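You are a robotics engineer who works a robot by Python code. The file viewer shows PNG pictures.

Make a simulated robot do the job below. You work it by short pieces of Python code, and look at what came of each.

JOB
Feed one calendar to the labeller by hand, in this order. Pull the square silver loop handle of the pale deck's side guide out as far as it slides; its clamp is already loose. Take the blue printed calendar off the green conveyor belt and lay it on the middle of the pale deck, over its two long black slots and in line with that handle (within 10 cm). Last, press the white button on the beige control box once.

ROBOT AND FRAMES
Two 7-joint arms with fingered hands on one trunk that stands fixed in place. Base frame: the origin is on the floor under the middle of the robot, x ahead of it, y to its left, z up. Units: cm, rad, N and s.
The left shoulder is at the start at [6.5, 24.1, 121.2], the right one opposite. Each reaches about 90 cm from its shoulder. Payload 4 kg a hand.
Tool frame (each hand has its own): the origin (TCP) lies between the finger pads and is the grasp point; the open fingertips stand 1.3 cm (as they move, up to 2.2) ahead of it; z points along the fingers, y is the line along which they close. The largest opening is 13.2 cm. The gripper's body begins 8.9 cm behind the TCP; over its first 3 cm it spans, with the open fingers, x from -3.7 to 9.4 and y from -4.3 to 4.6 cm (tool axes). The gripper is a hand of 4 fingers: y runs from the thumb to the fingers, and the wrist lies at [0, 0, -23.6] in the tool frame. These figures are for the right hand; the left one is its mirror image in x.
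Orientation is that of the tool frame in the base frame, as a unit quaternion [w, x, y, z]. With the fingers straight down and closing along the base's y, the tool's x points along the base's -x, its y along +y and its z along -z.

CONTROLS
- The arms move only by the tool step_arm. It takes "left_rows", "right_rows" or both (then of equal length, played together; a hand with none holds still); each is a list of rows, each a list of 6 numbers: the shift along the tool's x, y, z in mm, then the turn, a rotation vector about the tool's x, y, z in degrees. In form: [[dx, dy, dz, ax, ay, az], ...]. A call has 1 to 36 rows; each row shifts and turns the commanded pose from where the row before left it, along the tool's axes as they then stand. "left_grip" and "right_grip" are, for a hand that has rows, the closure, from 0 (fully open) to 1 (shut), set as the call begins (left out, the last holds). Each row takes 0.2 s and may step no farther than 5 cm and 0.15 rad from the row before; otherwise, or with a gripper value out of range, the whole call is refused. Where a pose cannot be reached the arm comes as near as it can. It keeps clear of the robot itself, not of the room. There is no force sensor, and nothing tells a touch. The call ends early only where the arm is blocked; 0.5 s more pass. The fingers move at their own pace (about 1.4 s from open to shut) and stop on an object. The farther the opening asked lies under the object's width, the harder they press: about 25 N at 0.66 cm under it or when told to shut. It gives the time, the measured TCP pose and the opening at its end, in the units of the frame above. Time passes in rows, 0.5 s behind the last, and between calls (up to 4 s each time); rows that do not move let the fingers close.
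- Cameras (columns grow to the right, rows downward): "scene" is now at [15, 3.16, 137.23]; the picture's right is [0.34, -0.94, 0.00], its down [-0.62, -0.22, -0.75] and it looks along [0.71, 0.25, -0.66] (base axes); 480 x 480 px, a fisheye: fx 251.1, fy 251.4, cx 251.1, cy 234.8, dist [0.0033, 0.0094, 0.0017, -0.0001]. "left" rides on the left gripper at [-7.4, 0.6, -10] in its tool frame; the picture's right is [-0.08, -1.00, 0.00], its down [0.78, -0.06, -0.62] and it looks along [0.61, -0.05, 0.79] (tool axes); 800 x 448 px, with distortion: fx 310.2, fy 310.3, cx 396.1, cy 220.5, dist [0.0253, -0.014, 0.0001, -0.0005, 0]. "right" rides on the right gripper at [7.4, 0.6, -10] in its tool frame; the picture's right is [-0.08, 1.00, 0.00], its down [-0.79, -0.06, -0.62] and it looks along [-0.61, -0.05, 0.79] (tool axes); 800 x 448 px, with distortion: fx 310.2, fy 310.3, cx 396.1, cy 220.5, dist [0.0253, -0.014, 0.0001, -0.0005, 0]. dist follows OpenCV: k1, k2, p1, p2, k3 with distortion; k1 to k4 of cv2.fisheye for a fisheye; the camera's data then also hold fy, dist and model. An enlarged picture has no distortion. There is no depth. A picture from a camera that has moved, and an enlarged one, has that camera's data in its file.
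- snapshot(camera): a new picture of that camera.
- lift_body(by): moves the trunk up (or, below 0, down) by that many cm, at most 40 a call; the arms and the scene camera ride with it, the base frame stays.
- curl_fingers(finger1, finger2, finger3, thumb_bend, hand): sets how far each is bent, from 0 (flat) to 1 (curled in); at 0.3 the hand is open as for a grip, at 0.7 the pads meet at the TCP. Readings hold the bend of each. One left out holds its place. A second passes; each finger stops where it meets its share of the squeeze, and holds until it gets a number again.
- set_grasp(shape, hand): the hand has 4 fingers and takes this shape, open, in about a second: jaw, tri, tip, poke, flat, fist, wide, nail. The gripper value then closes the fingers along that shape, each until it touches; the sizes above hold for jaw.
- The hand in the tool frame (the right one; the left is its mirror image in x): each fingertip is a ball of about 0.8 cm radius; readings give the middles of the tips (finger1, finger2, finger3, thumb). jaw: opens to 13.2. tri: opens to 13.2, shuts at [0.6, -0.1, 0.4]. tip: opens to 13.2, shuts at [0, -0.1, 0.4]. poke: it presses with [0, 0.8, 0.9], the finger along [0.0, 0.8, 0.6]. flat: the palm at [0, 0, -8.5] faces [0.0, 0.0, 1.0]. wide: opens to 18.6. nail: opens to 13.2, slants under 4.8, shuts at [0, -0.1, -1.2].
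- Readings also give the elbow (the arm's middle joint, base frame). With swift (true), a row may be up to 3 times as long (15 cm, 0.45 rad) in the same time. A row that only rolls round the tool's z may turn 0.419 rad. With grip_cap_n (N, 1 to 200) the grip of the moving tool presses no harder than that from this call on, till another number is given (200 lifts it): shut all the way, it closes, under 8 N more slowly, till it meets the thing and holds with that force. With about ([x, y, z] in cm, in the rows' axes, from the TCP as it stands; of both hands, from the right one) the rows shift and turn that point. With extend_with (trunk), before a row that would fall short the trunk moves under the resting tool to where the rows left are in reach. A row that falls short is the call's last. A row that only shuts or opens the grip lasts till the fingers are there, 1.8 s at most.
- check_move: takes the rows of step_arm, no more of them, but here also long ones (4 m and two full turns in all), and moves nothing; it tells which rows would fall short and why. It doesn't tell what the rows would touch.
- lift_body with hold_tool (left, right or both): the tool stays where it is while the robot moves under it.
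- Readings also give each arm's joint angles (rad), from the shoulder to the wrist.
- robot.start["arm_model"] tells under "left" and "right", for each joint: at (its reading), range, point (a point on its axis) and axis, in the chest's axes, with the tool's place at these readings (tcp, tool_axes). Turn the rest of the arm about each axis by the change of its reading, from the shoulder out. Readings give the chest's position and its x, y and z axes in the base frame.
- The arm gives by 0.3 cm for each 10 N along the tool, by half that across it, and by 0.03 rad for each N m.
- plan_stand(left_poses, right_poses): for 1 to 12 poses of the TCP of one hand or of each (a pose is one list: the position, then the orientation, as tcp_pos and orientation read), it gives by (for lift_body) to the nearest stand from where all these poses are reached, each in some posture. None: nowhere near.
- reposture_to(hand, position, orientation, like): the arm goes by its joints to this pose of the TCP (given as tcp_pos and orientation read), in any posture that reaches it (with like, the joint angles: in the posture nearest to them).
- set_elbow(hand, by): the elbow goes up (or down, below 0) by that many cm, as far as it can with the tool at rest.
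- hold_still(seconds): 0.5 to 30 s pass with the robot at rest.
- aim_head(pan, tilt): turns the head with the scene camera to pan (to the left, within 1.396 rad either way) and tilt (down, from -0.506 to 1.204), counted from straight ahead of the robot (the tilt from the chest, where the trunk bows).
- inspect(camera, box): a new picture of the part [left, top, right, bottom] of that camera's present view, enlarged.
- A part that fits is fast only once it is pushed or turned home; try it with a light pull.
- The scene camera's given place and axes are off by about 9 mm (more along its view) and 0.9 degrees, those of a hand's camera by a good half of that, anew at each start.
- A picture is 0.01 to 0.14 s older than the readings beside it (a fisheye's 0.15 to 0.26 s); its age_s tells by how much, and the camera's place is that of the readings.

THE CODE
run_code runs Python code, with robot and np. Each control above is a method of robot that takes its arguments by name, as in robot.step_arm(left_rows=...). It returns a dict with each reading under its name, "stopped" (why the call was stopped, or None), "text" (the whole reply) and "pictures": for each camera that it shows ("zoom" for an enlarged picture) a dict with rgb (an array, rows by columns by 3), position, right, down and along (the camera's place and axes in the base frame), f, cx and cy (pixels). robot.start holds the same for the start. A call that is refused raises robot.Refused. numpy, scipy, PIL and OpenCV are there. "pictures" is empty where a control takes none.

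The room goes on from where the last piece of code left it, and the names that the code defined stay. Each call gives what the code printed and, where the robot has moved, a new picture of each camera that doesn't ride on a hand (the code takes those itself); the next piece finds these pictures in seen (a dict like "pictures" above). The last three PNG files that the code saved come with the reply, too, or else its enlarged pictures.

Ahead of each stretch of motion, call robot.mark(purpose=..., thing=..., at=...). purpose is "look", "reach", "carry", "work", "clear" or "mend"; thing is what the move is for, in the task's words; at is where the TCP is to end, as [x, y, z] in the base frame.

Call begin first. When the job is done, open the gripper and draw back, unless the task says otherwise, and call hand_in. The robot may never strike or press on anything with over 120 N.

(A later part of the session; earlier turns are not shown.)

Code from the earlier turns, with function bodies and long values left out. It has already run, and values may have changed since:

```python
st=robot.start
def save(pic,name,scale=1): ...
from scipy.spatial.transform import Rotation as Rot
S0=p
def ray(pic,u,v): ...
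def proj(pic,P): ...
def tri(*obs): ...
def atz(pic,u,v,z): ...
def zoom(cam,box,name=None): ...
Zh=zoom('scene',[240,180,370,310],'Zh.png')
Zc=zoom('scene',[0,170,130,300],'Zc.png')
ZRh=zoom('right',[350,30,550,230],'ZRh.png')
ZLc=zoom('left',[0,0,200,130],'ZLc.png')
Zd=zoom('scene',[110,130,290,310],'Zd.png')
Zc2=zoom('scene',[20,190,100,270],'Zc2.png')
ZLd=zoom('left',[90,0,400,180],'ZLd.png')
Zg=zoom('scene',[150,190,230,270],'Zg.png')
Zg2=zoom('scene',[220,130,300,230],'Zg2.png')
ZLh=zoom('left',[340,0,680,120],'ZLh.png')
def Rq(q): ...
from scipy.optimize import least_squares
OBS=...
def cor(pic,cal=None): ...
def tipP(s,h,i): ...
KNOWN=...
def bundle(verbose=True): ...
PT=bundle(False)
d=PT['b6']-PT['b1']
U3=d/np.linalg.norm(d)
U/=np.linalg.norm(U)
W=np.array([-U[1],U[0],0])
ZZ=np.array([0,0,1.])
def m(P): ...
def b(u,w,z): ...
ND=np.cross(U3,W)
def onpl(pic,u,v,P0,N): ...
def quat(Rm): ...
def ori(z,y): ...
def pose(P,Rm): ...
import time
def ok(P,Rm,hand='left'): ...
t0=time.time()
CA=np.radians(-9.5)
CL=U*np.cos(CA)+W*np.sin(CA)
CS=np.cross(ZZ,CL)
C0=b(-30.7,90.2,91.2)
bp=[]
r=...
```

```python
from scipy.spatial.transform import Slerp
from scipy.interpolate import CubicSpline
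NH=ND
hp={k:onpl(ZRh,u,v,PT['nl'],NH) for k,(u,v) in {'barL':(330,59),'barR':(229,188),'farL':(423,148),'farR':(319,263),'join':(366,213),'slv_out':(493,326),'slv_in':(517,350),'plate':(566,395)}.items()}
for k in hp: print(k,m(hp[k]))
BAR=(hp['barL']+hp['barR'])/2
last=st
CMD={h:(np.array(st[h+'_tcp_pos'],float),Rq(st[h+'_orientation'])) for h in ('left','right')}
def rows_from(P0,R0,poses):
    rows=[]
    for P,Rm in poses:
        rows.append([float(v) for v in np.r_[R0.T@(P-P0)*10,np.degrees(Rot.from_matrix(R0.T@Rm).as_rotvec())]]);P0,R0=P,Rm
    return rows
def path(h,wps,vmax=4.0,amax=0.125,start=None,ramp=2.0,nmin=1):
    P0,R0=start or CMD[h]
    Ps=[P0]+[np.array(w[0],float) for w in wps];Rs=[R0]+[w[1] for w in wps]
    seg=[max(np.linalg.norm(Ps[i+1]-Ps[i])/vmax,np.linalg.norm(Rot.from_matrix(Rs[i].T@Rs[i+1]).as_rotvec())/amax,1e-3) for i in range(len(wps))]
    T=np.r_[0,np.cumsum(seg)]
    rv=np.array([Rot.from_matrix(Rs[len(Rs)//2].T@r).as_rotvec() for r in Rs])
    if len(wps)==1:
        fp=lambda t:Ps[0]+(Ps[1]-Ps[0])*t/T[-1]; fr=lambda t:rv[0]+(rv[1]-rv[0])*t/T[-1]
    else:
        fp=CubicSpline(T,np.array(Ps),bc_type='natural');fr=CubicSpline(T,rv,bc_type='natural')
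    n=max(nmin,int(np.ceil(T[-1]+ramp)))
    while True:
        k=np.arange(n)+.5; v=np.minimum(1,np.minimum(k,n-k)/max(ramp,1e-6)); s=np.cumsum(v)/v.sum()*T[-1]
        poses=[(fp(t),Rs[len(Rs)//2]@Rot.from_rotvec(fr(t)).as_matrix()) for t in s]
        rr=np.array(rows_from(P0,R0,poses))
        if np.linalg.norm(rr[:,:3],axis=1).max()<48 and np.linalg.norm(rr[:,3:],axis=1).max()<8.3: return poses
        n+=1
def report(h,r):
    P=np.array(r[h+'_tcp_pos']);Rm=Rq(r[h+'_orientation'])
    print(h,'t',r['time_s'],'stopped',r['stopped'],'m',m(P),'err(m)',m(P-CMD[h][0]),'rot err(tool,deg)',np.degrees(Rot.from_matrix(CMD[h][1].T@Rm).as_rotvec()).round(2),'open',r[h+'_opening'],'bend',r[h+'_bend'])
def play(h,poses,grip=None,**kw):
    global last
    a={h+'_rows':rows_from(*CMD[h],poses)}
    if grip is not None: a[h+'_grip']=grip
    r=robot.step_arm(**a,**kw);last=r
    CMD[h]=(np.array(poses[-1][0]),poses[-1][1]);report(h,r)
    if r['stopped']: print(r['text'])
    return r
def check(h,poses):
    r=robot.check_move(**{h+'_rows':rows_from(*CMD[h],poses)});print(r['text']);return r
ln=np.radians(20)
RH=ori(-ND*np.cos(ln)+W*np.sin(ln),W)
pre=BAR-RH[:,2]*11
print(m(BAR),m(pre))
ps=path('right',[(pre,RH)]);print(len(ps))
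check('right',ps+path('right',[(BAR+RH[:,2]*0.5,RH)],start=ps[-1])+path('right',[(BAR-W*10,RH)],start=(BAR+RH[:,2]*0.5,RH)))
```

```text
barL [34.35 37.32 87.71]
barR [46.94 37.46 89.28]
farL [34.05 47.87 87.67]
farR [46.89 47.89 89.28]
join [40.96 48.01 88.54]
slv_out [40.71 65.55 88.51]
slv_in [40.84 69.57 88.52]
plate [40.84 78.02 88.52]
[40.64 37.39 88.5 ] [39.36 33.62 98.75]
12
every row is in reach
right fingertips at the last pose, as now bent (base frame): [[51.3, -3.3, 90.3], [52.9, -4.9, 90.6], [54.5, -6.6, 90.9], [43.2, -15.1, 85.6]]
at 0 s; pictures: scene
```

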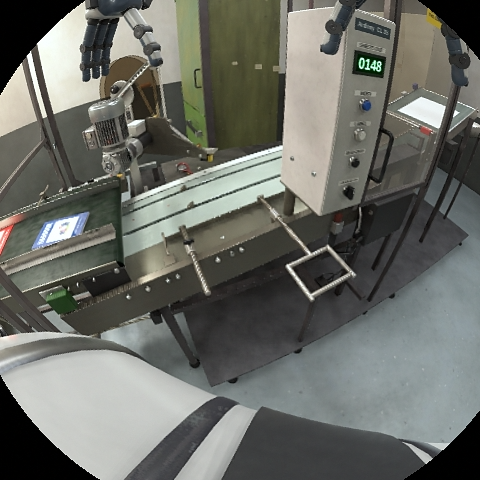

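```python
robot.mark(purpose='reach',thing='square silver loop handle',at=[float(v) for v in BAR.round(1)])
r=play('right',ps,grip=0.5)
print(r['right_fingertips'],r['right_joint angles'],r['chest position'])
def snap(cam,name=None,scale=1.5):
    q=robot.snapshot(camera=cam)['pictures'][cam];q['cam']=cam
    if name: save(q,name,scale)
    return q
def zoom(cam,box,name=None):
    z=robot.inspect(camera=cam,box=box)['pictures']['zoom'];z['cam']=cam
    if name: save(z,name)
    return z
R1=snap('right','R1.png')
for k in hp: print(k,(proj(cor(R1),hp[k])*1.5).round(0))
for k in ('nl','nr'): print(k,(proj(cor(R1),PT[k])*1.5).round(0))
```

```text
right t 3.0 stopped None m [39.17 33.5  98.69] err(m) [-0.2  -0.13 -0.06] rot err(tool,deg) [-0.13  0.02  0.09] open 6.61 bend [0.5, 0.5, 0.5, 0.5]
[[2.28, 4.0, 0.45], [-0.04, 3.99, 0.47], [-2.38, 4.02, 0.51], [0.04, -4.28, 0.42]] [2.585, -0.157, 0.375, 2.023, -0.527, -0.138, 0.098] [4.54, 0.06, 121.28]
barL [581.  -2.]
barR [607. 285.]
farL [819. -41.]
farR [770. 240.]
join [791. 133.]
slv_out [1042.   75.]
slv_in [1087.   68.]
plate [1171.   52.]
nl [553. -11.]
nr [587. 289.]
at 3 s; pictures: scene, R1.png
```

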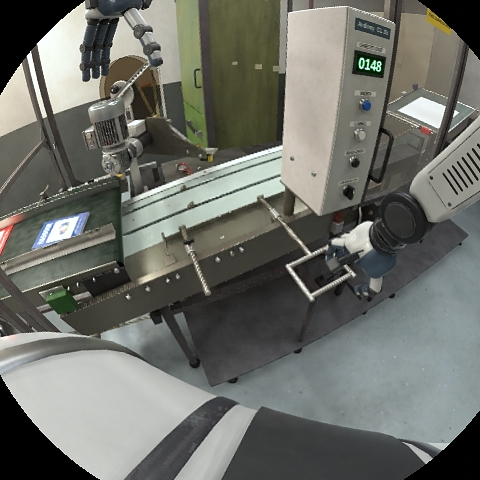

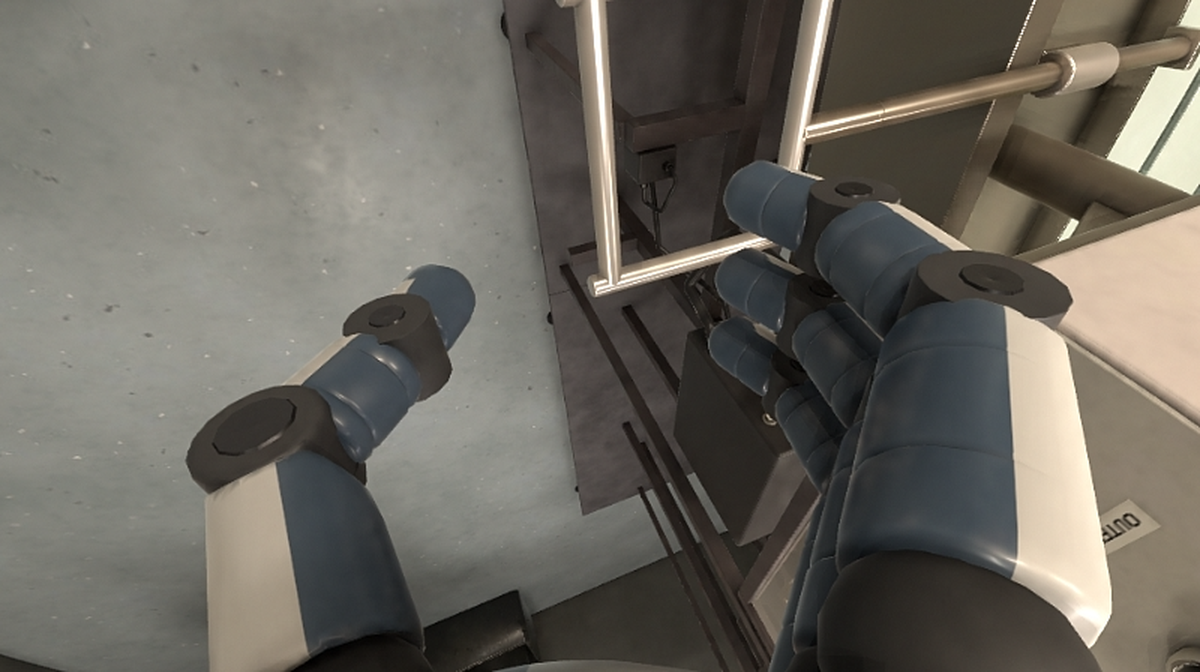

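```python
s1=last
ZR1=zoom('right',[330,0,800,263],'ZR1.png')
ZS1=zoom('scene',[280,215,400,335],'ZS1.png')
for i in range(4): print(proj(cor(ZS1),tipP(s1,'right',i)).round(1))
print([proj(cor(ZR1),tipP(s1,'right',i)).round(1) for i in range(4)])
```

```text
[167.7 165.1]
[198. 151.]
[227.5 136.7]
[277.4 269. ]
[array([283.3, 237.7]), array([270.7, 326.1]), array([262. , 396.6]), array([-58.9, 346.5])]
at 3 s; pictures: ZR1.png, ZS1.png
```

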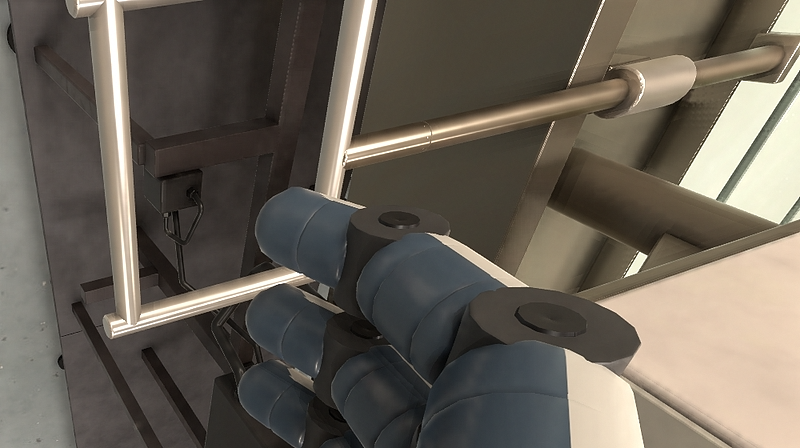

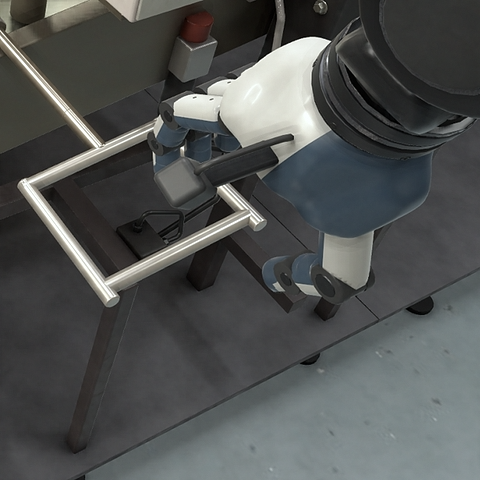

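```python
OBS['nr'].append((ZR1,108,327)); OBS['sleeve']=[(Zh,121,134),(ZRh,504,338),(ZR1,658,84)]
OBS['barR']=[(Zh,399,337),(ZRh,228,188),(ZR1,130,321)]
OBS['barL']=[(Zh,241,416),(ZRh,331,55),(ZLh,635,109)]
KNOWN+=[(ZR1,291,226,tipP(s1,'right',0),6),(ZR1,279,316,tipP(s1,'right',1),6),(ZR1,267,390,tipP(s1,'right',2),6),(ZS1,277,271,tipP(s1,'right',3),4)]
PT=bundle(False)
for k in ('nl','nr','barL','barR','sleeve','white','b1','b6','red1','flower','cH','cR'): print(k,m(PT[k]),[ (proj(cor(o[0]),PT[k])-o[1:]).round(1).tolist() for o in OBS[k]])
print(m(BAR),m((PT['barL']+PT['barR'])/2))
print(m(onpl(ZR1,622,93,PT['sleeve'],ND)),m(onpl(ZR1,686,76,PT['sleeve'],ND)),m(onpl(ZR1,772,58,PT['sleeve'],ND)),m(onpl(ZR1,348,153,PT['sleeve'],ND)))
```

```text
scene [-0.25  0.4   0.54 -0.26 -0.18  0.24] [0.25 0.26 0.14 0.25 0.23 0.19]
left [ 0.43  0.11 -0.91 -0.03  0.24 -0.04] [0.35 0.26 0.41 0.26 0.29 0.22]
right [-0.19  0.5   0.23 -0.25  0.31  0.05] [0.1  0.11 0.18 0.2  0.14 0.21]
cost 15.23349365851962
nl [34.05 36.56 87.72] [[-0.9, -0.2], [-0.6, -0.4], [0.3, -0.2]]
nr [47.19 36.71 89.12] [[-0.2, -0.8], [-1.8, -0.3], [0.1, -0.4]]
barL [34.16 37.6  87.6 ] [[1.3, 0.2], [0.9, 0.5], [-0.4, 0.3]]
barR [47.04 37.73 89.35] [[-4.2, -0.3], [-0.3, 0.3], [-0.6, 0.5]]
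sleeve [40.39 66.65 89.94] [[-1.1, -0.6], [0.6, -1.6], [-0.1, 0.7]]
white [ 51.19  49.59 120.49] [[0.2, -0.1], [-0.2, -0.2]]
b1 [-9.24 61.47 80.15] [[-0.6, 0.0], [0.4, -0.4]]
b6 [23.83 61.45 84.37] [[0.1, 0.1], [0.1, 0.0]]
red1 [-4.38 98.33 80.6 ] [[0.2, 0.2], [0.1, 0.0]]
flower [-30.8   91.85  91.33] [[0.6, 0.1], [-0.3, 0.4]]
cH [-42.08  84.74  91.31] [[1.2, 0.4], [-0.7, 1.4]]
cR [-39.63  99.23  91.56] [[-1.2, -0.3], [0.5, -0.8]]
[40.64 37.39 88.5 ] [40.6  37.67 88.47]
[40.42 64.1  89.94] [40.24 68.63 89.92] [40.24 75.53 89.92] [40.52 47.64 89.95]
at 3 s; pictures: none, as the robot has not moved
```

```python
BAR=b(40.6,37.67,88.65)
G=BAR+RH[:,2]*0.15
robot.mark(purpose='reach',thing='square silver loop handle',at=[float(v) for v in G.round(1)])
r=play('right',path('right',[(G,RH)],vmax=3.0))
r=play('right',[(G,RH)],grip=1.0)
print(r['right_fingertips'])
R2=snap('right','R2.png')
ZS2=zoom('scene',[240,180,400,340],'ZS2.png')
```

```text
right t 5.6 stopped None m [40.66 37.74 88.58] err(m) [0.04 0.02 0.07] rot err(tool,deg) [-0.17 -0.08  0.08] open 6.61 bend [0.5, 0.5, 0.5, 0.5]
right t 8.9 stopped None m [40.68 37.82 88.35] err(m) [ 0.06  0.1  -0.16] rot err(tool,deg) [-0.09  0.13  0.11] open 0.47 bend [0.7, 0.7, 0.7, 0.68]
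[[2.3, 0.81, 0.53], [-0.02, 0.79, 0.46], [-2.35, 0.86, 0.49], [0.04, -1.24, 0.34]]
at 9 s; pictures: scene, R2.png, ZS2.png
```

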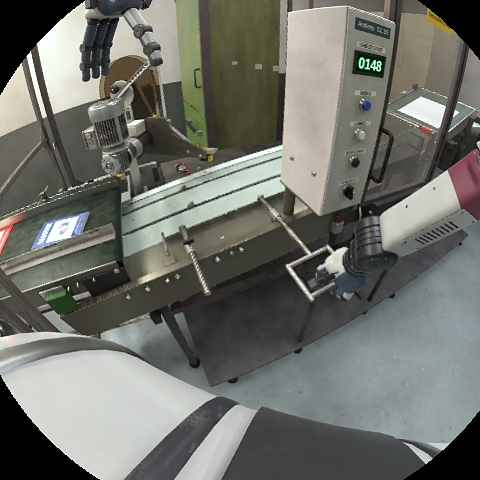

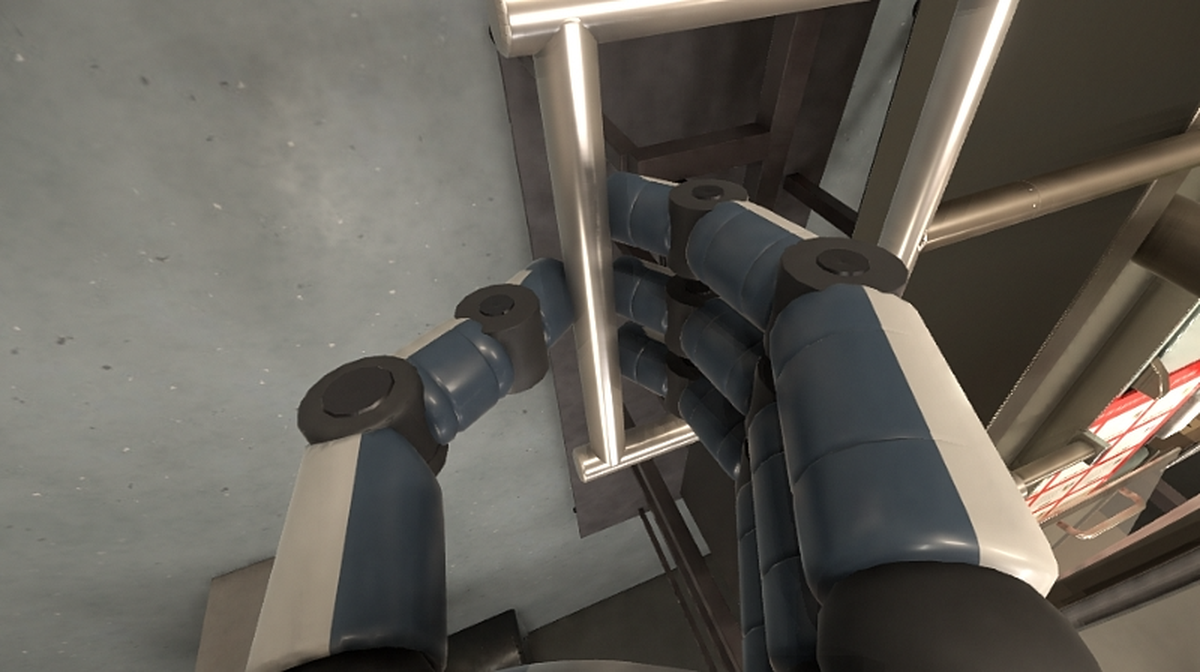

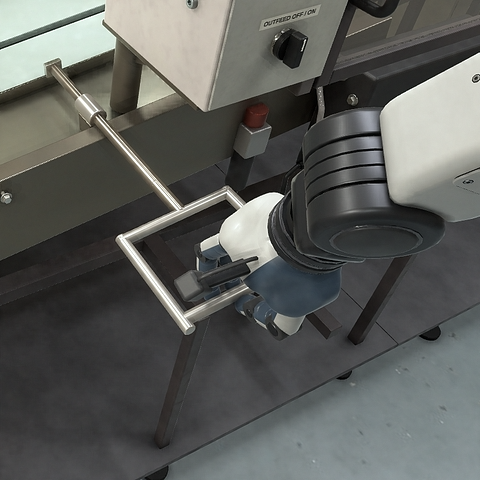

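```python
robot.mark(purpose='work',thing='square silver loop handle',at=[float(v) for v in (G-W*8).round(1)])
r=play('right',path('right',[(G-W*4,RH)],vmax=1.0,ramp=1))
print(r['right_fingertips'])
R3=snap('right','R3.png')
ZS3=zoom('scene',[240,180,400,340],'ZS3.png')
```

```text
right t 10.1 stopped None m [40.54 34.42 88.26] err(m) [-0.08  0.7  -0.25] rot err(tool,deg) [-0.44 -0.11  0.13] open 0.4 bend [0.69, 0.69, 0.68, 0.69]
[[2.42, 0.94, 0.5], [-0.02, 0.97, 0.49], [-2.3, 0.96, 0.58], [-0.08, -0.97, 0.35]]
at 10 s; pictures: scene, R3.png, ZS3.png
```

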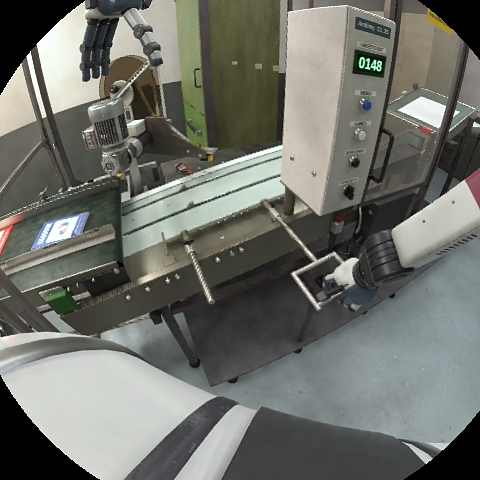

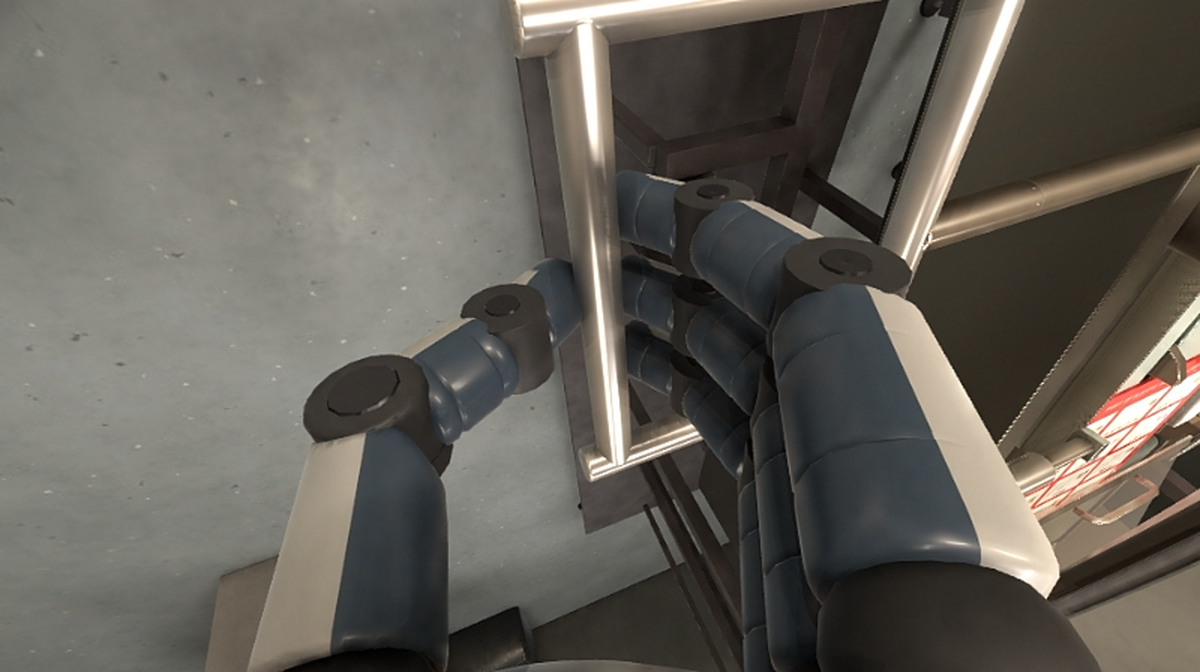

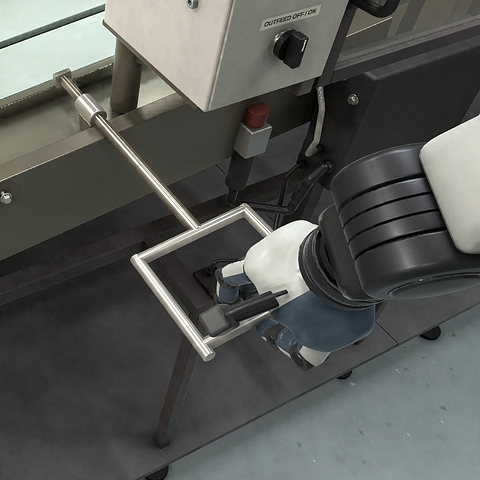

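```python
dist=4.0
wprev=m(last['right_tcp_pos'])[1]
for stp in (1.0,1.5,1.2,1.0,0.8):
    dist+=stp
    r=play('right',path('right',[(G-W*dist,RH)],vmax=0.8,ramp=0.01))
    wn=m(r['right_tcp_pos'])[1]; lag=(np.array(r['right_tcp_pos'])-CMD['right'][0])@W
    print(dist,'moved',round(wprev-wn,2),'lag',round(lag,2),np.array(r['right_fingertips'])[:,1])
    wprev=wn
    if lag>1.05 or r['stopped'] or np.array(r['right_fingertips'])[:3,1].mean()>1.25: break
R4=snap('right','R4.png')
ZS4=zoom('scene',[240,180,400,340],'ZS4.png')
ZS4b=zoom('scene',[245,180,305,240],'ZS4b.png')
```

```text
right t 10.9 stopped None m [40.82 33.45 88.17] err(m) [ 0.2   0.73 -0.34] rot err(tool,deg) [-0.5  -0.17 -0.13] open 0.22 bend [0.68, 0.68, 0.68, 0.7]
5.0 moved 0.97 lag 0.73 [ 1.02  1.11  1.07 -0.89]
right t 11.8 stopped None m [40.81 32.75 88.03] err(m) [ 0.19  1.53 -0.48] rot err(tool,deg) [-0.45 -0.07 -0.12] open 0.36 bend [0.64, 0.64, 0.64, 0.73]
6.5 moved 0.7 lag 1.53 [ 1.64  1.68  1.74 -0.32]
at 12 s; pictures: scene, R4.png, ZS4.png, ZS4b.png
```

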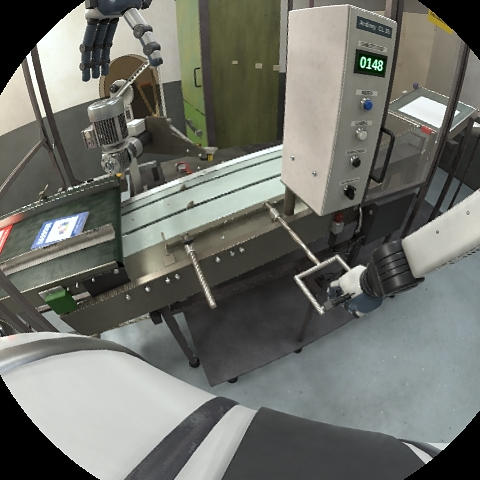

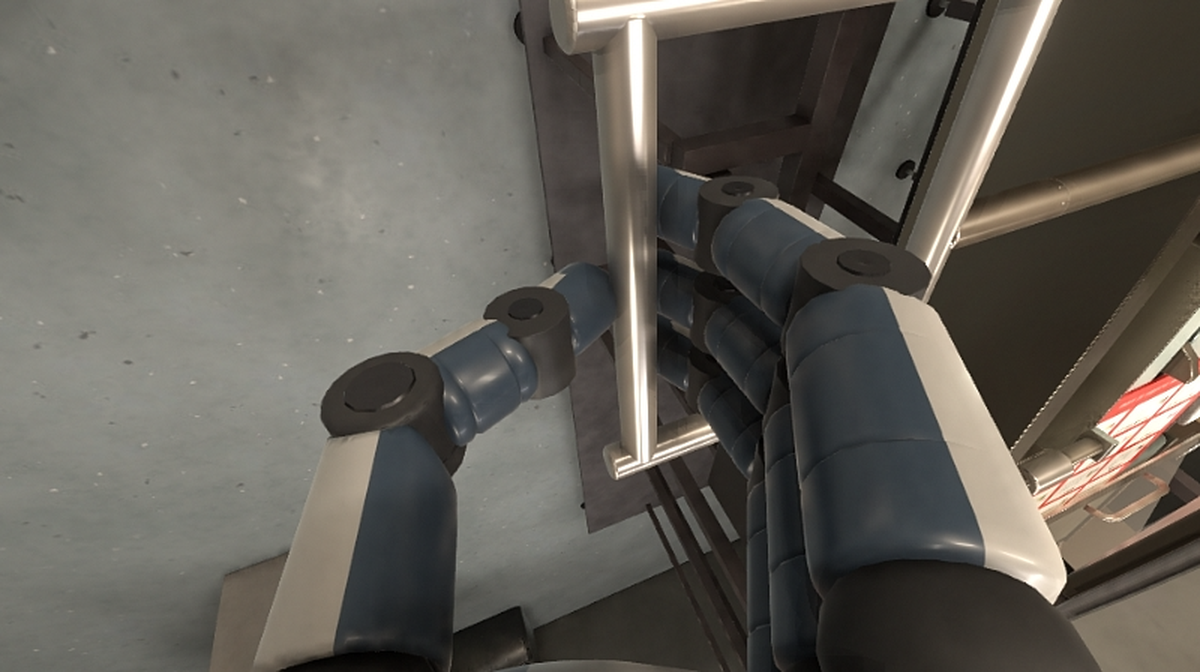

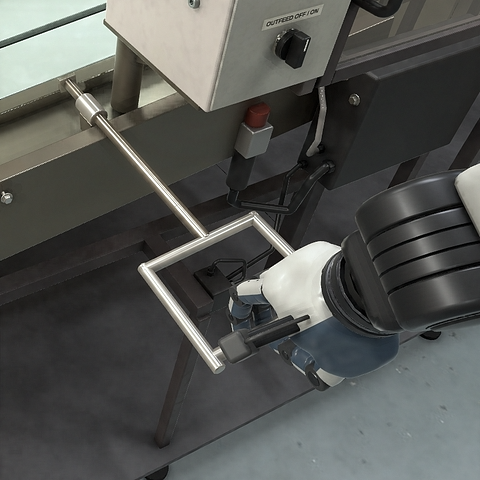

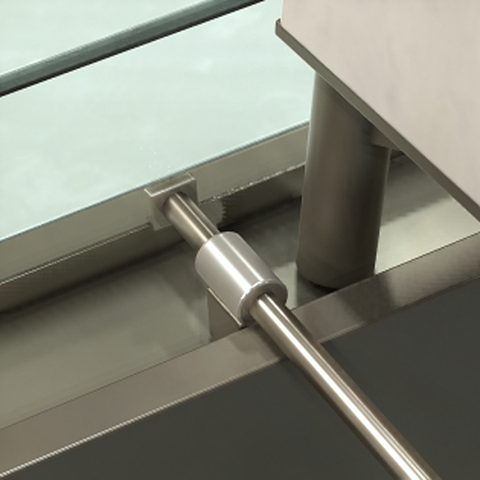

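```python
for z,uv in ((ZS2,(189.5,331)),(ZS3,(209.5,357)),(ZS4,(219,368))): print(m(onpl(z,*uv,PT['nl'],ND)))
for q,uv in ((R2,(585,466)),(R3,(592,466)),(R4,(615,463))): print(m(onpl(q,uv[0]/1.5,uv[1]/1.5,PT['nr'],ND)))
Zg4=zoom('scene',[150,190,230,270],'Zg4.png')
Zd4=zoom('scene',[150,150,310,310],'Zd4.png')
print(last['text'])
```

```text
[34.11 36.41 87.72]
[34.15 33.6  87.73]
[34.23 32.52 87.74]
[47.41 36.8  89.15]
[47.47 33.69 89.16]
[47.61 32.97 89.18]
time_s: 11.8
left_tcp_pos: [47.85, 37.72, 136.41]
left_orientation: [-0.002, 0.001, 1.0, -0.001]
left_opening: 13.19
left_shape: jaw
left_bend: [0.3, 0.3, 0.3, 0.3]
left_fingertips: [[-2.33, 7.36, 0.44], [0.06, 7.37, 0.6], [2.34, 7.36, 0.51], [0.09, -7.66, 0.34]]
left_joint angles: [2.866, -0.084, -0.597, 1.185, 0.257, -1.714, 1.056]
left_elbow: [20.4, 23.15, 152.58]
right_tcp_pos: [51.92, -6.52, 88.03]
right_orientation: [0.126, 0.372, 0.909, 0.139]
right_opening: 0.36
right_shape: jaw
right_bend: [0.64, 0.64, 0.64, 0.73]
right_fingertips: [[2.31, 1.64, 0.75], [0.01, 1.68, 0.8], [-2.25, 1.74, 0.81], [-0.04, -0.32, -0.03]]
right_joint angles: [2.182, 0.106, 0.515, 1.988, -2.016, -0.405, 1.297]
right_elbow: [37.26, -26.16, 136.86]
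right joints allow a turn about the tool's z of: [2.967, -5.236]
trunk travel left (down, up): [-22.5, 12.6]
chest position: [4.9, 0.18, 121.28]
chest axes: [[0.9981, -0.0001, -0.0622], [0.0, 1.0, -0.0017], [0.0622, 0.0017, 0.9981]]
head pan, tilt: [0.342, 0.719]
at 12 s; pictures: Zg4.png, Zd4.png
```

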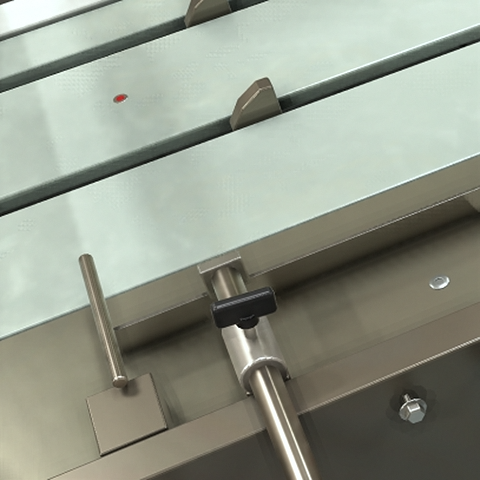

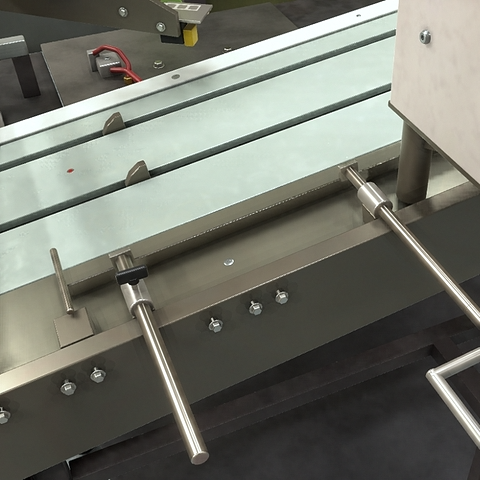

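```python
ZLp=zoom('left',[0,60,400,448],'ZLp.png')
ZSp=zoom('scene',[0,30,140,380],'ZSp.png')
ZLq=zoom('left',[0,110,160,330],'ZLq.png')
```

```text
at 12 s; pictures: ZLp.png, ZSp.png, ZLq.png
```

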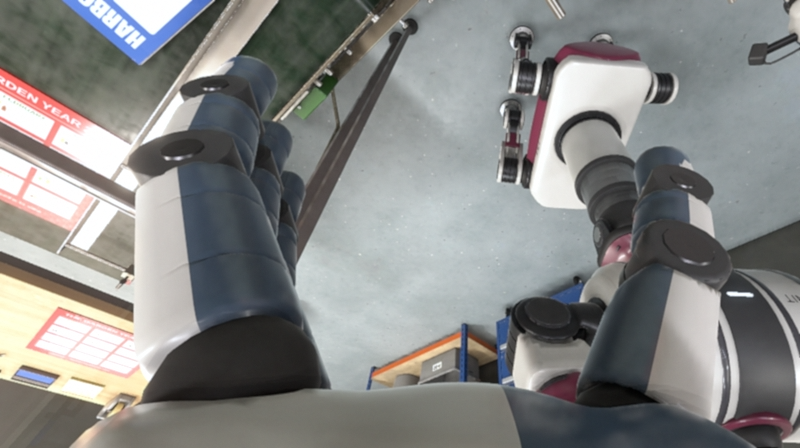

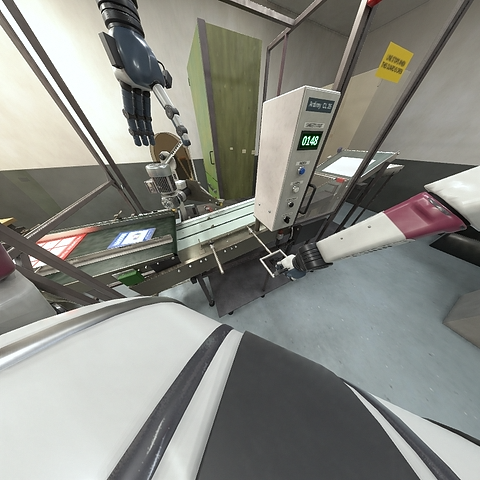

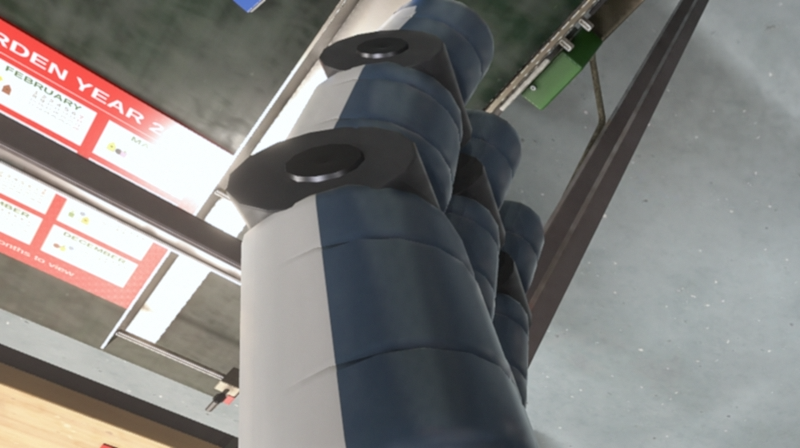

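```python
for uv in ((626,203),(597,231)): 
    P=onpl(ZLd,*uv,np.array([0,0,1.]),ZZ); print('foot',P.round(1),m(P),[ (proj(cor(S0),P+ZZ*z)*2.5).round(0).tolist() for z in (40,70,100)])
# crossbar: intersect left-camera plane with scene rays
o1,d1=ray(cor(ZLq),0,145);o2,d2=ray(cor(ZLq),240,262);n=np.cross(d1,d2)
for uv in ((0,135),(100,70),(200,5)): print('cross',m(onpl(Zc,*uv,o1,n)))
o1,d1=ray(cor(ZLd),330,0);o2,d2=ray(cor(ZLd),35,445);n=np.cross(d1,d2)
for uv in ((10,321),(200,274),(434,218)): print('rail top',m(onpl(Zc,*uv,o1,n)))
o1,d1=ray(cor(ZLd),415,36);o2,d2=ray(cor(ZLd),244,266);n=np.cross(d1,d2)
for uv in ((60,348),(250,297),(444,246)): print('rail flange',m(onpl(Zc,*uv,o1,n)))
for uv in ((400,0),(545,150)): print('belt end',m(onpl(ZLd,*uv,np.array([0,0,90.6]),ZZ)))
for uv in ((0,232),(220,190),(448,140)): print('far rail foot',m(onpl(Zc,*uv,np.array([0,0,90.6]),ZZ)))
Zt=zoom('scene',[68,205,98,235],'Zt.png')
Zt2=zoom('scene',[25,228,55,258],'Zt2.png')
ZLt=zoom('left',[80,35,180,120],'ZLt.png')
print(Zt['f'],ZLt['f'])
```

```text
foot [16.2 60.7  1. ] [-32.33  53.86   1.  ] [[294.0, 955.0], [193.0, 881.0], [40.0, 735.0]]
foot [10.9 66.1  1. ] [-39.87  53.86   1.  ] [[254.0, 965.0], [146.0, 892.0], [-14.0, 752.0]]
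cross [-37.89  77.04 115.53]
cross [-45.84 109.49 111.62]
cross [-70.58 210.5   99.45]
rail top [-53.73  78.58  94.24]
rail top [-36.2   78.97  94.19]
rail top [-8.89 79.68 93.72]
rail flange [-50.32  75.37  91.03]
rail flange [-31.89  75.68  91.07]
rail flange [-8.58 76.11 90.9 ]
belt end [-7.66 77.81 90.6 ]
belt end [-7.29 66.96 90.6 ]
far rail foot [-71.77 109.24  90.6 ]
far rail foot [-44.1 108.8  90.6]
far rail foot [ -7.83 111.01  90.6 ]
1790.6 1645.5
at 12 s; pictures: Zt.png, Zt2.png, ZLt.png
```

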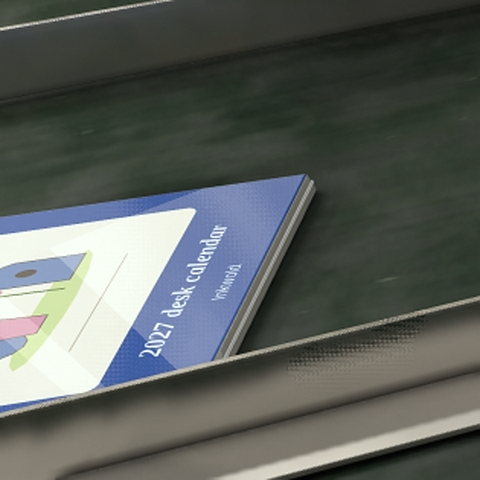

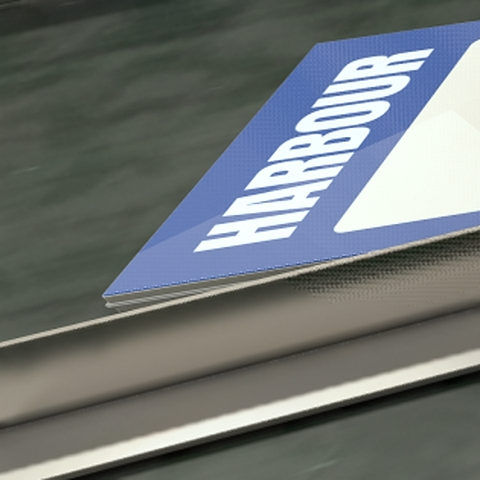

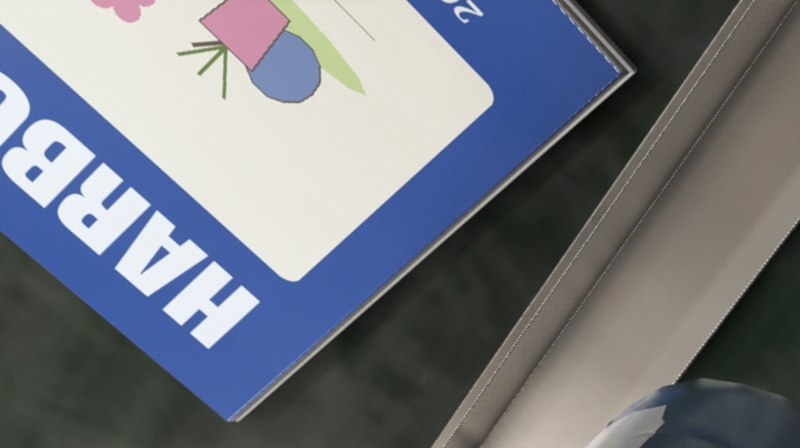

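```python
for z,top,bot in ((Zt,(304,174),(316,185)),(Zt2,(102,297),(107,308)),(ZLt,(618,72),(635,71))):
    P=onpl(z,*top,PT['flower'],ZZ); dv=proj(cor(z),P-ZZ)-proj(cor(z),P); print('thick',(np.array(bot)-top)@dv/(dv@dv),m(P))
for uv in ((0,145),(240,262)): print('crossbar if u=-39.9',m(onpl(ZLq,*uv,b(-39.9,0,0),U)))
GR=G-W*4.2
robot.mark(purpose='clear',thing='square silver loop handle',at=[float(v) for v in GR.round(1)])
r=play('right',path('right',[(GR,RH)],vmax=0.8,ramp=1),grip=0.42)
print(r['right_fingertips'])
def pinch_ori(T,F,e_w,fw_w,n_w,lean):
    e=(F-T)/np.linalg.norm(F-T); a=np.array([0,0,1.])-e*e[2];a/=np.linalg.norm(a)
    A=np.array([e,a,np.cross(e,a)]).T
    aw=fw_w*np.sin(lean)-n_w*np.cos(lean)
    return np.array([e_w,aw,np.cross(e_w,aw)]).T@A.T
T0=np.array([0,-8.3,.2]);F0=np.array([2.33,8.1,.2]);LEAN=np.radians(40)
RL=pinch_ori(T0,F0,-CS,-CL,ZZ,LEAN);print(np.array([m(v) for v in RL.T]))
l2=np.radians(60);RS=ori(-ZZ*np.cos(l2)+W*np.sin(l2),ZZ)
pr=path('right',[(GR-RH[:,2]*7,RH),(b(50,33,119),RS)],vmax=3.2)
pl=path('left',[(b(-18,77,130),RL)])
print(len(pr),len(pl));check('right',pr);check('left',pl)
R5=snap('right','R5.png',1)
```

```text
thick 0.7129437264835028 [-19.39  96.25  91.33]
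thick 0.3701153604772277 [-42.18  84.7   91.33]
thick 0.8548391153730153 [-21.56  81.65  91.33]
crossbar if u=-39.9 [-39.9   83.45 114.47]
crossbar if u=-39.9 [-39.9   70.79 113.98]
right t 13.0 stopped None m [40.56 33.74 88.43] err(m) [-0.06  0.22 -0.08] rot err(tool,deg) [-0.15  0.04 -0.01] open 7.22 bend [0.48, 0.48, 0.48, 0.49]
[[2.3, 4.37, 0.6], [0.03, 4.45, 0.62], [-2.32, 4.45, 0.61], [-0.06, -4.65, 0.27]]
[[ 0.72 -0.26 -0.64]
 [-0.27 -0.96  0.09]
 [-0.63  0.11 -0.77]]
13 19
every row is in reach
right fingertips at the last pose, as now bent (base frame): [[58.9, -9.4, 122.5], [60.5, -11.1, 122.5], [62.1, -12.7, 122.5], [57.0, -14.4, 114.8]]
every row is in reach
left fingertips at the last pose, as now bent (base frame): [[35.4, 64.8, 131.7], [36.1, 63.2, 130.3], [36.8, 61.6, 128.8], [49.3, 70.3, 129.0]]
at 13 s; pictures: scene, R5.png
```

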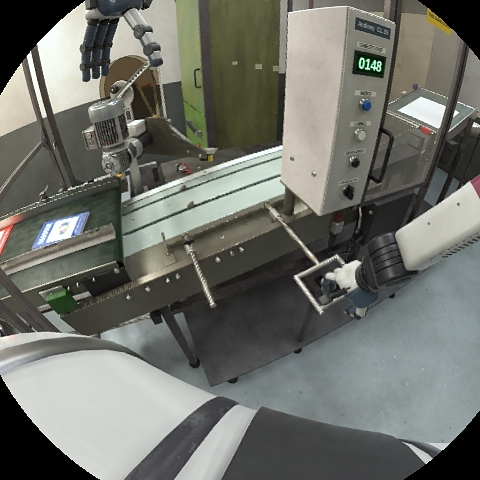

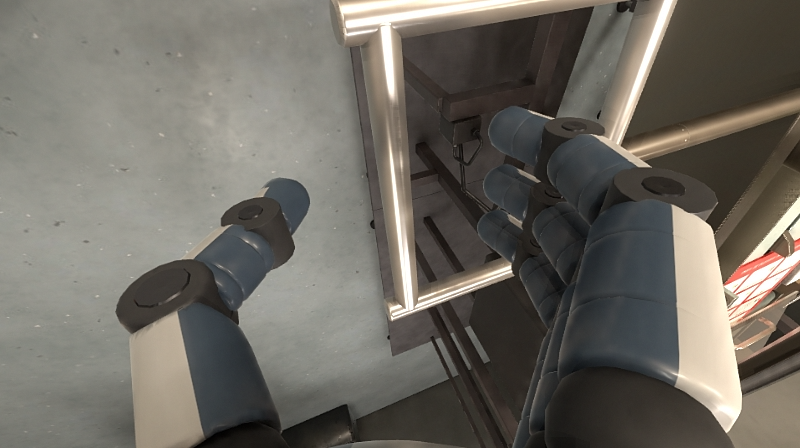

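```python
robot.mark(purpose='clear',thing='square silver loop handle',at=[float(v) for v in pr[-1][0].round(1)])
r=play('right',pr)
print(r['right_joint angles'],m(r['right_elbow']))
robot.mark(purpose='reach',thing='blue printed calendar',at=[float(v) for v in C0.round(1)])
r=robot.set_grasp(shape='wide',hand='left');print(r['left_fingertips'],r['left_bend'],r['left_opening'])
r=play('left',pl)
print(r['left_fingertips'],r['left_joint angles'],m(r['left_elbow']),r['chest position'])
s2=r
L1=snap('left','L1.png')
```

```text
right t 16.3 stopped None m [ 50.18  33.08 119.04] err(m) [0.18 0.08 0.04] rot err(tool,deg) [0.03 0.13 0.25] open 7.68 bend [0.47, 0.47, 0.47, 0.47]
[2.627, 0.824, 0.613, 2.08, -1.452, -0.171, 0.426] [ 49.88 -17.87 140.81]
[[-2.28, 10.16, -1.26], [-0.01, 10.12, -1.17], [2.37, 10.11, -1.21], [-0.01, -10.0, -1.48]] [0.03, 0.03, 0.03, 0.0] 18.44
left t 21.4 stopped None m [-18.06  76.98 130.04] err(m) [-0.06 -0.02  0.04] rot err(tool,deg) [-0.17  0.05  0.3 ] open 18.52 bend [0.02, 0.02, 0.02, 0.0]
[[-2.34, 10.21, -1.37], [-0.01, 10.16, -1.27], [2.35, 10.25, -1.28], [-0.04, -10.16, -1.61]] [2.285, 0.033, -1.349, 1.044, 0.257, -1.405, 2.56] [  3.44  44.06 141.61] [4.43, 0.07, 121.47]
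at 21 s; pictures: scene, L1.png
```

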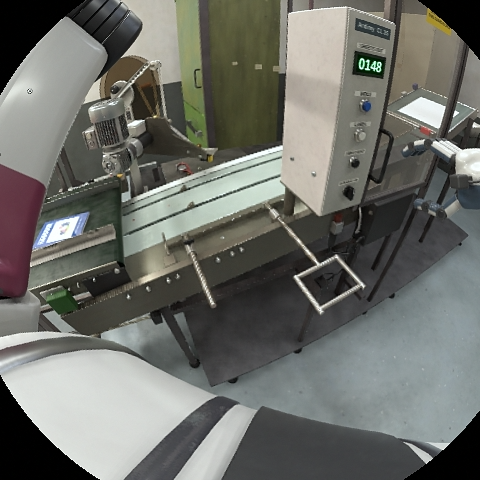

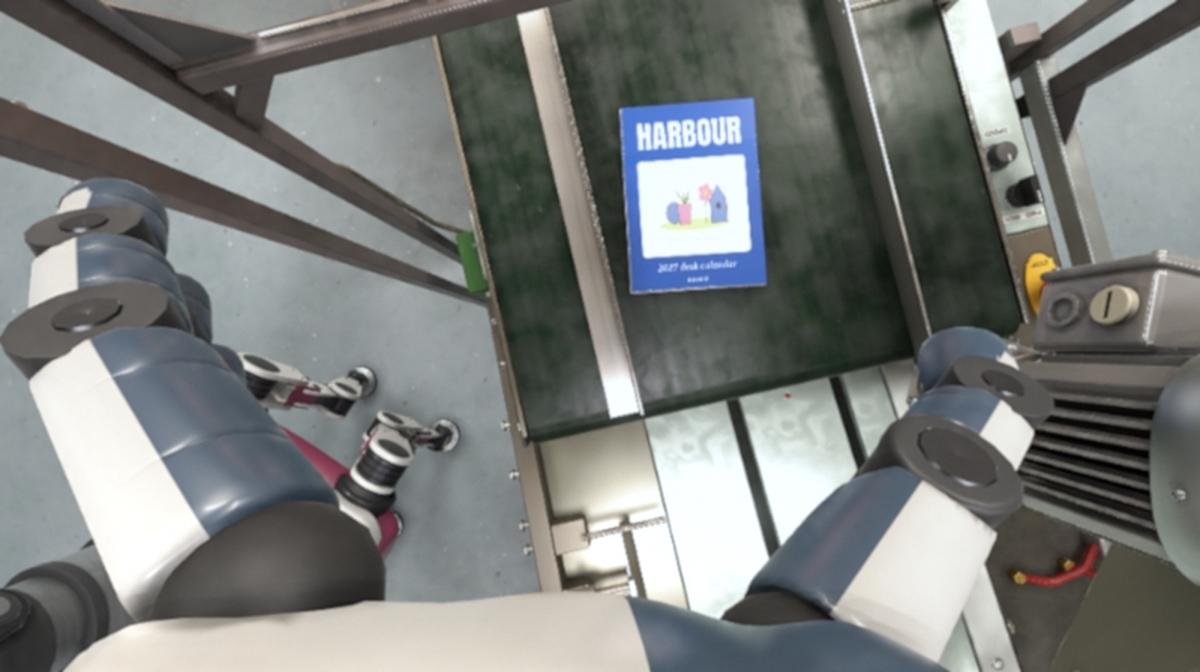

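```python
ZL1=zoom('left',[340,55,600,205],'ZL1.png')
ZL1b=zoom('left',[310,225,660,430],'ZL1b.png')
ZS5=zoom('scene',[240,180,400,340],'ZS5.png')
```

```text
at 21 s; pictures: ZL1.png, ZL1b.png, ZS5.png
```

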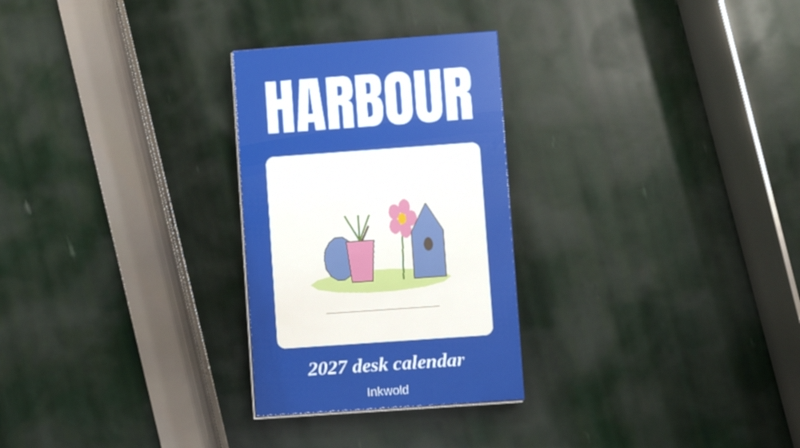

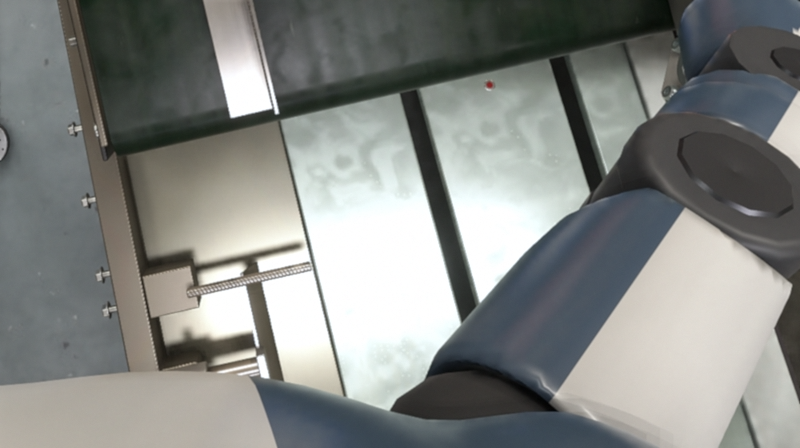

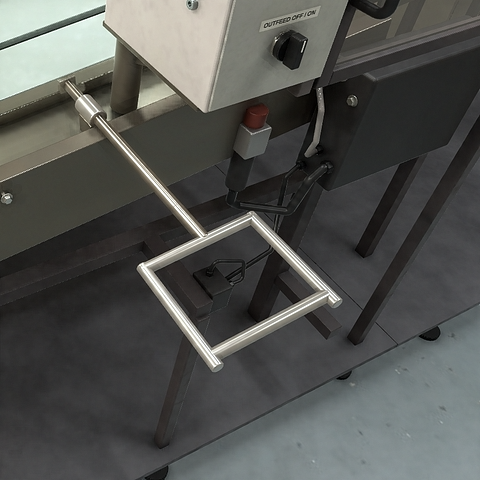

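```python
OBS['cH'].append((ZL1,233,51));OBS['cR'].append((ZL1,497,31));OBS['flower'].append((ZL1,402,218));OBS['hole'].append((ZL1,428,243.5))
OBS['cH'][1]=(ZLc,403,388)
OBS['cN']=[(ZLt,618,72),(ZL1,256,414)];OBS['cF']=[(Zt,304,174),(ZL1,524,400)]
OBS['red1'].append((ZL1b,490,85))
for k,uv in {'b1':(73,129),'b2':(86,201),'b3':(100,274),'b4':(107,311),'srod':(189,293)}.items(): OBS[k].append((ZL1b,*uv))
PT=bundle(False)
for k in ('white','b1','b2','b4','b6','red1','flower','hole','cH','cR','cN','cF'): print(k,m(PT[k]),[ (proj(cor(o[0]),PT[k])-o[1:]).round(1).tolist() for o in OBS[k]])
robot.mark(purpose='reach',thing='blue printed calendar',at=[float(v) for v in C0.round(1)])
r=robot.lift_body(by=-22.5,hold_tool='right');last=r
print(r['text'])
print(m(r['left_tcp_pos']),m(r['left_elbow']),m(r['right_tcp_pos']),m(r['right_elbow']))
L2=snap('left','L2.png')
```

```text
scene [ 0.04  0.34  0.51 -0.38 -0.48  0.1 ] [0.17 0.25 0.12 0.22 0.13 0.15]
left [ 0.47  0.65 -0.68  0.24  0.33 -0.14] [0.2  0.21 0.16 0.19 0.14 0.17]
right [-0.21  0.52  0.21 -0.16  0.37 -0.05] [0.09 0.1  0.17 0.15 0.11 0.15]
cost 21.27640801258144
white [ 51.15  49.64 120.44] [[0.4, -0.0], [-0.0, -0.2]]
b1 [-9.27 61.14 80.34] [[-0.2, -0.6], [1.2, -0.1], [0.1, -1.0]]
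b2 [-2.79 61.17 81.14] [[0.0, -0.7], [0.5, 0.4], [0.3, -0.6], [-0.2, -1.0]]
b4 [ 6.76 61.21 82.3 ] [[0.1, -0.1], [-0.2, -1.3], [0.0, -0.2], [-1.5, -0.2]]
b6 [23.71 61.35 84.37] [[0.1, 0.0], [0.1, 0.0]]
red1 [-5.07 99.27 79.58] [[-0.5, 1.5], [0.2, 0.6], [-0.0, 0.3]]
flower [-31.03  91.52  91.39] [[1.1, -0.2], [-0.2, 0.2], [-0.4, -0.5]]
hole [-29.22  92.6   91.47] [[0.0, 0.5], [-0.3, 0.4], [0.3, 0.5]]
cH [-42.45  84.43  91.3 ] [[0.6, 0.7], [-0.9, 2.1], [0.5, 0.7]]
cR [-40.07  98.97  91.47] [[-1.3, 0.3], [-0.0, -0.4], [0.1, 0.7]]
cN [-22.04  81.41  90.98] [[0.4, 1.3], [2.7, 0.3]]
cF [-19.61  95.75  91.47] [[0.2, -0.2], [-0.1, -0.2]]
time_s: 25.5
left_tcp_pos: [42.87, 66.59, 107.37]
left_orientation: [-0.138, 0.797, -0.495, -0.316]
left_opening: 18.52
left_shape: wide
left_bend: [0.02, 0.02, 0.02, 0.0]
left_fingertips: [[-2.34, 10.21, -1.37], [-0.01, 10.16, -1.27], [2.35, 10.25, -1.28], [-0.04, -10.16, -1.61]]
left_joint angles: [2.976, -0.127, -1.593, 1.576, 0.386, -1.127, 2.19]
left_elbow: [46.9, 22.61, 120.56]
right_tcp_pos: [58.6, -12.93, 119.12]
right_orientation: [0.193, 0.339, 0.797, 0.461]
right_opening: 7.68
right_shape: jaw
right_bend: [0.47, 0.47, 0.47, 0.47]
right_fingertips: [[2.3, 4.67, 0.57], [0.06, 4.73, 0.46], [-2.24, 4.65, 0.66], [0.01, -4.78, 0.26]]
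right_joint angles: [2.981, 1.009, 1.869, 2.014, -1.223, -1.208, 0.508]
right_elbow: [35.67, -51.55, 112.06]
trunk travel left (down, up): [0.0, 35.1]
chest position: [19.51, 0.07, 98.92]
chest axes: [[0.775, 0.0, -0.632], [0.0, 1.0, 0.0], [0.632, 0.0, 0.775]]
head pan, tilt: [0.342, 0.719]
[-17.99  77.13 107.37] [ 16.4   49.42 120.56] [ 50.06  33.09 119.12] [ 61.84 -10.25 112.06]
at 25 s; pictures: scene, L2.png
```

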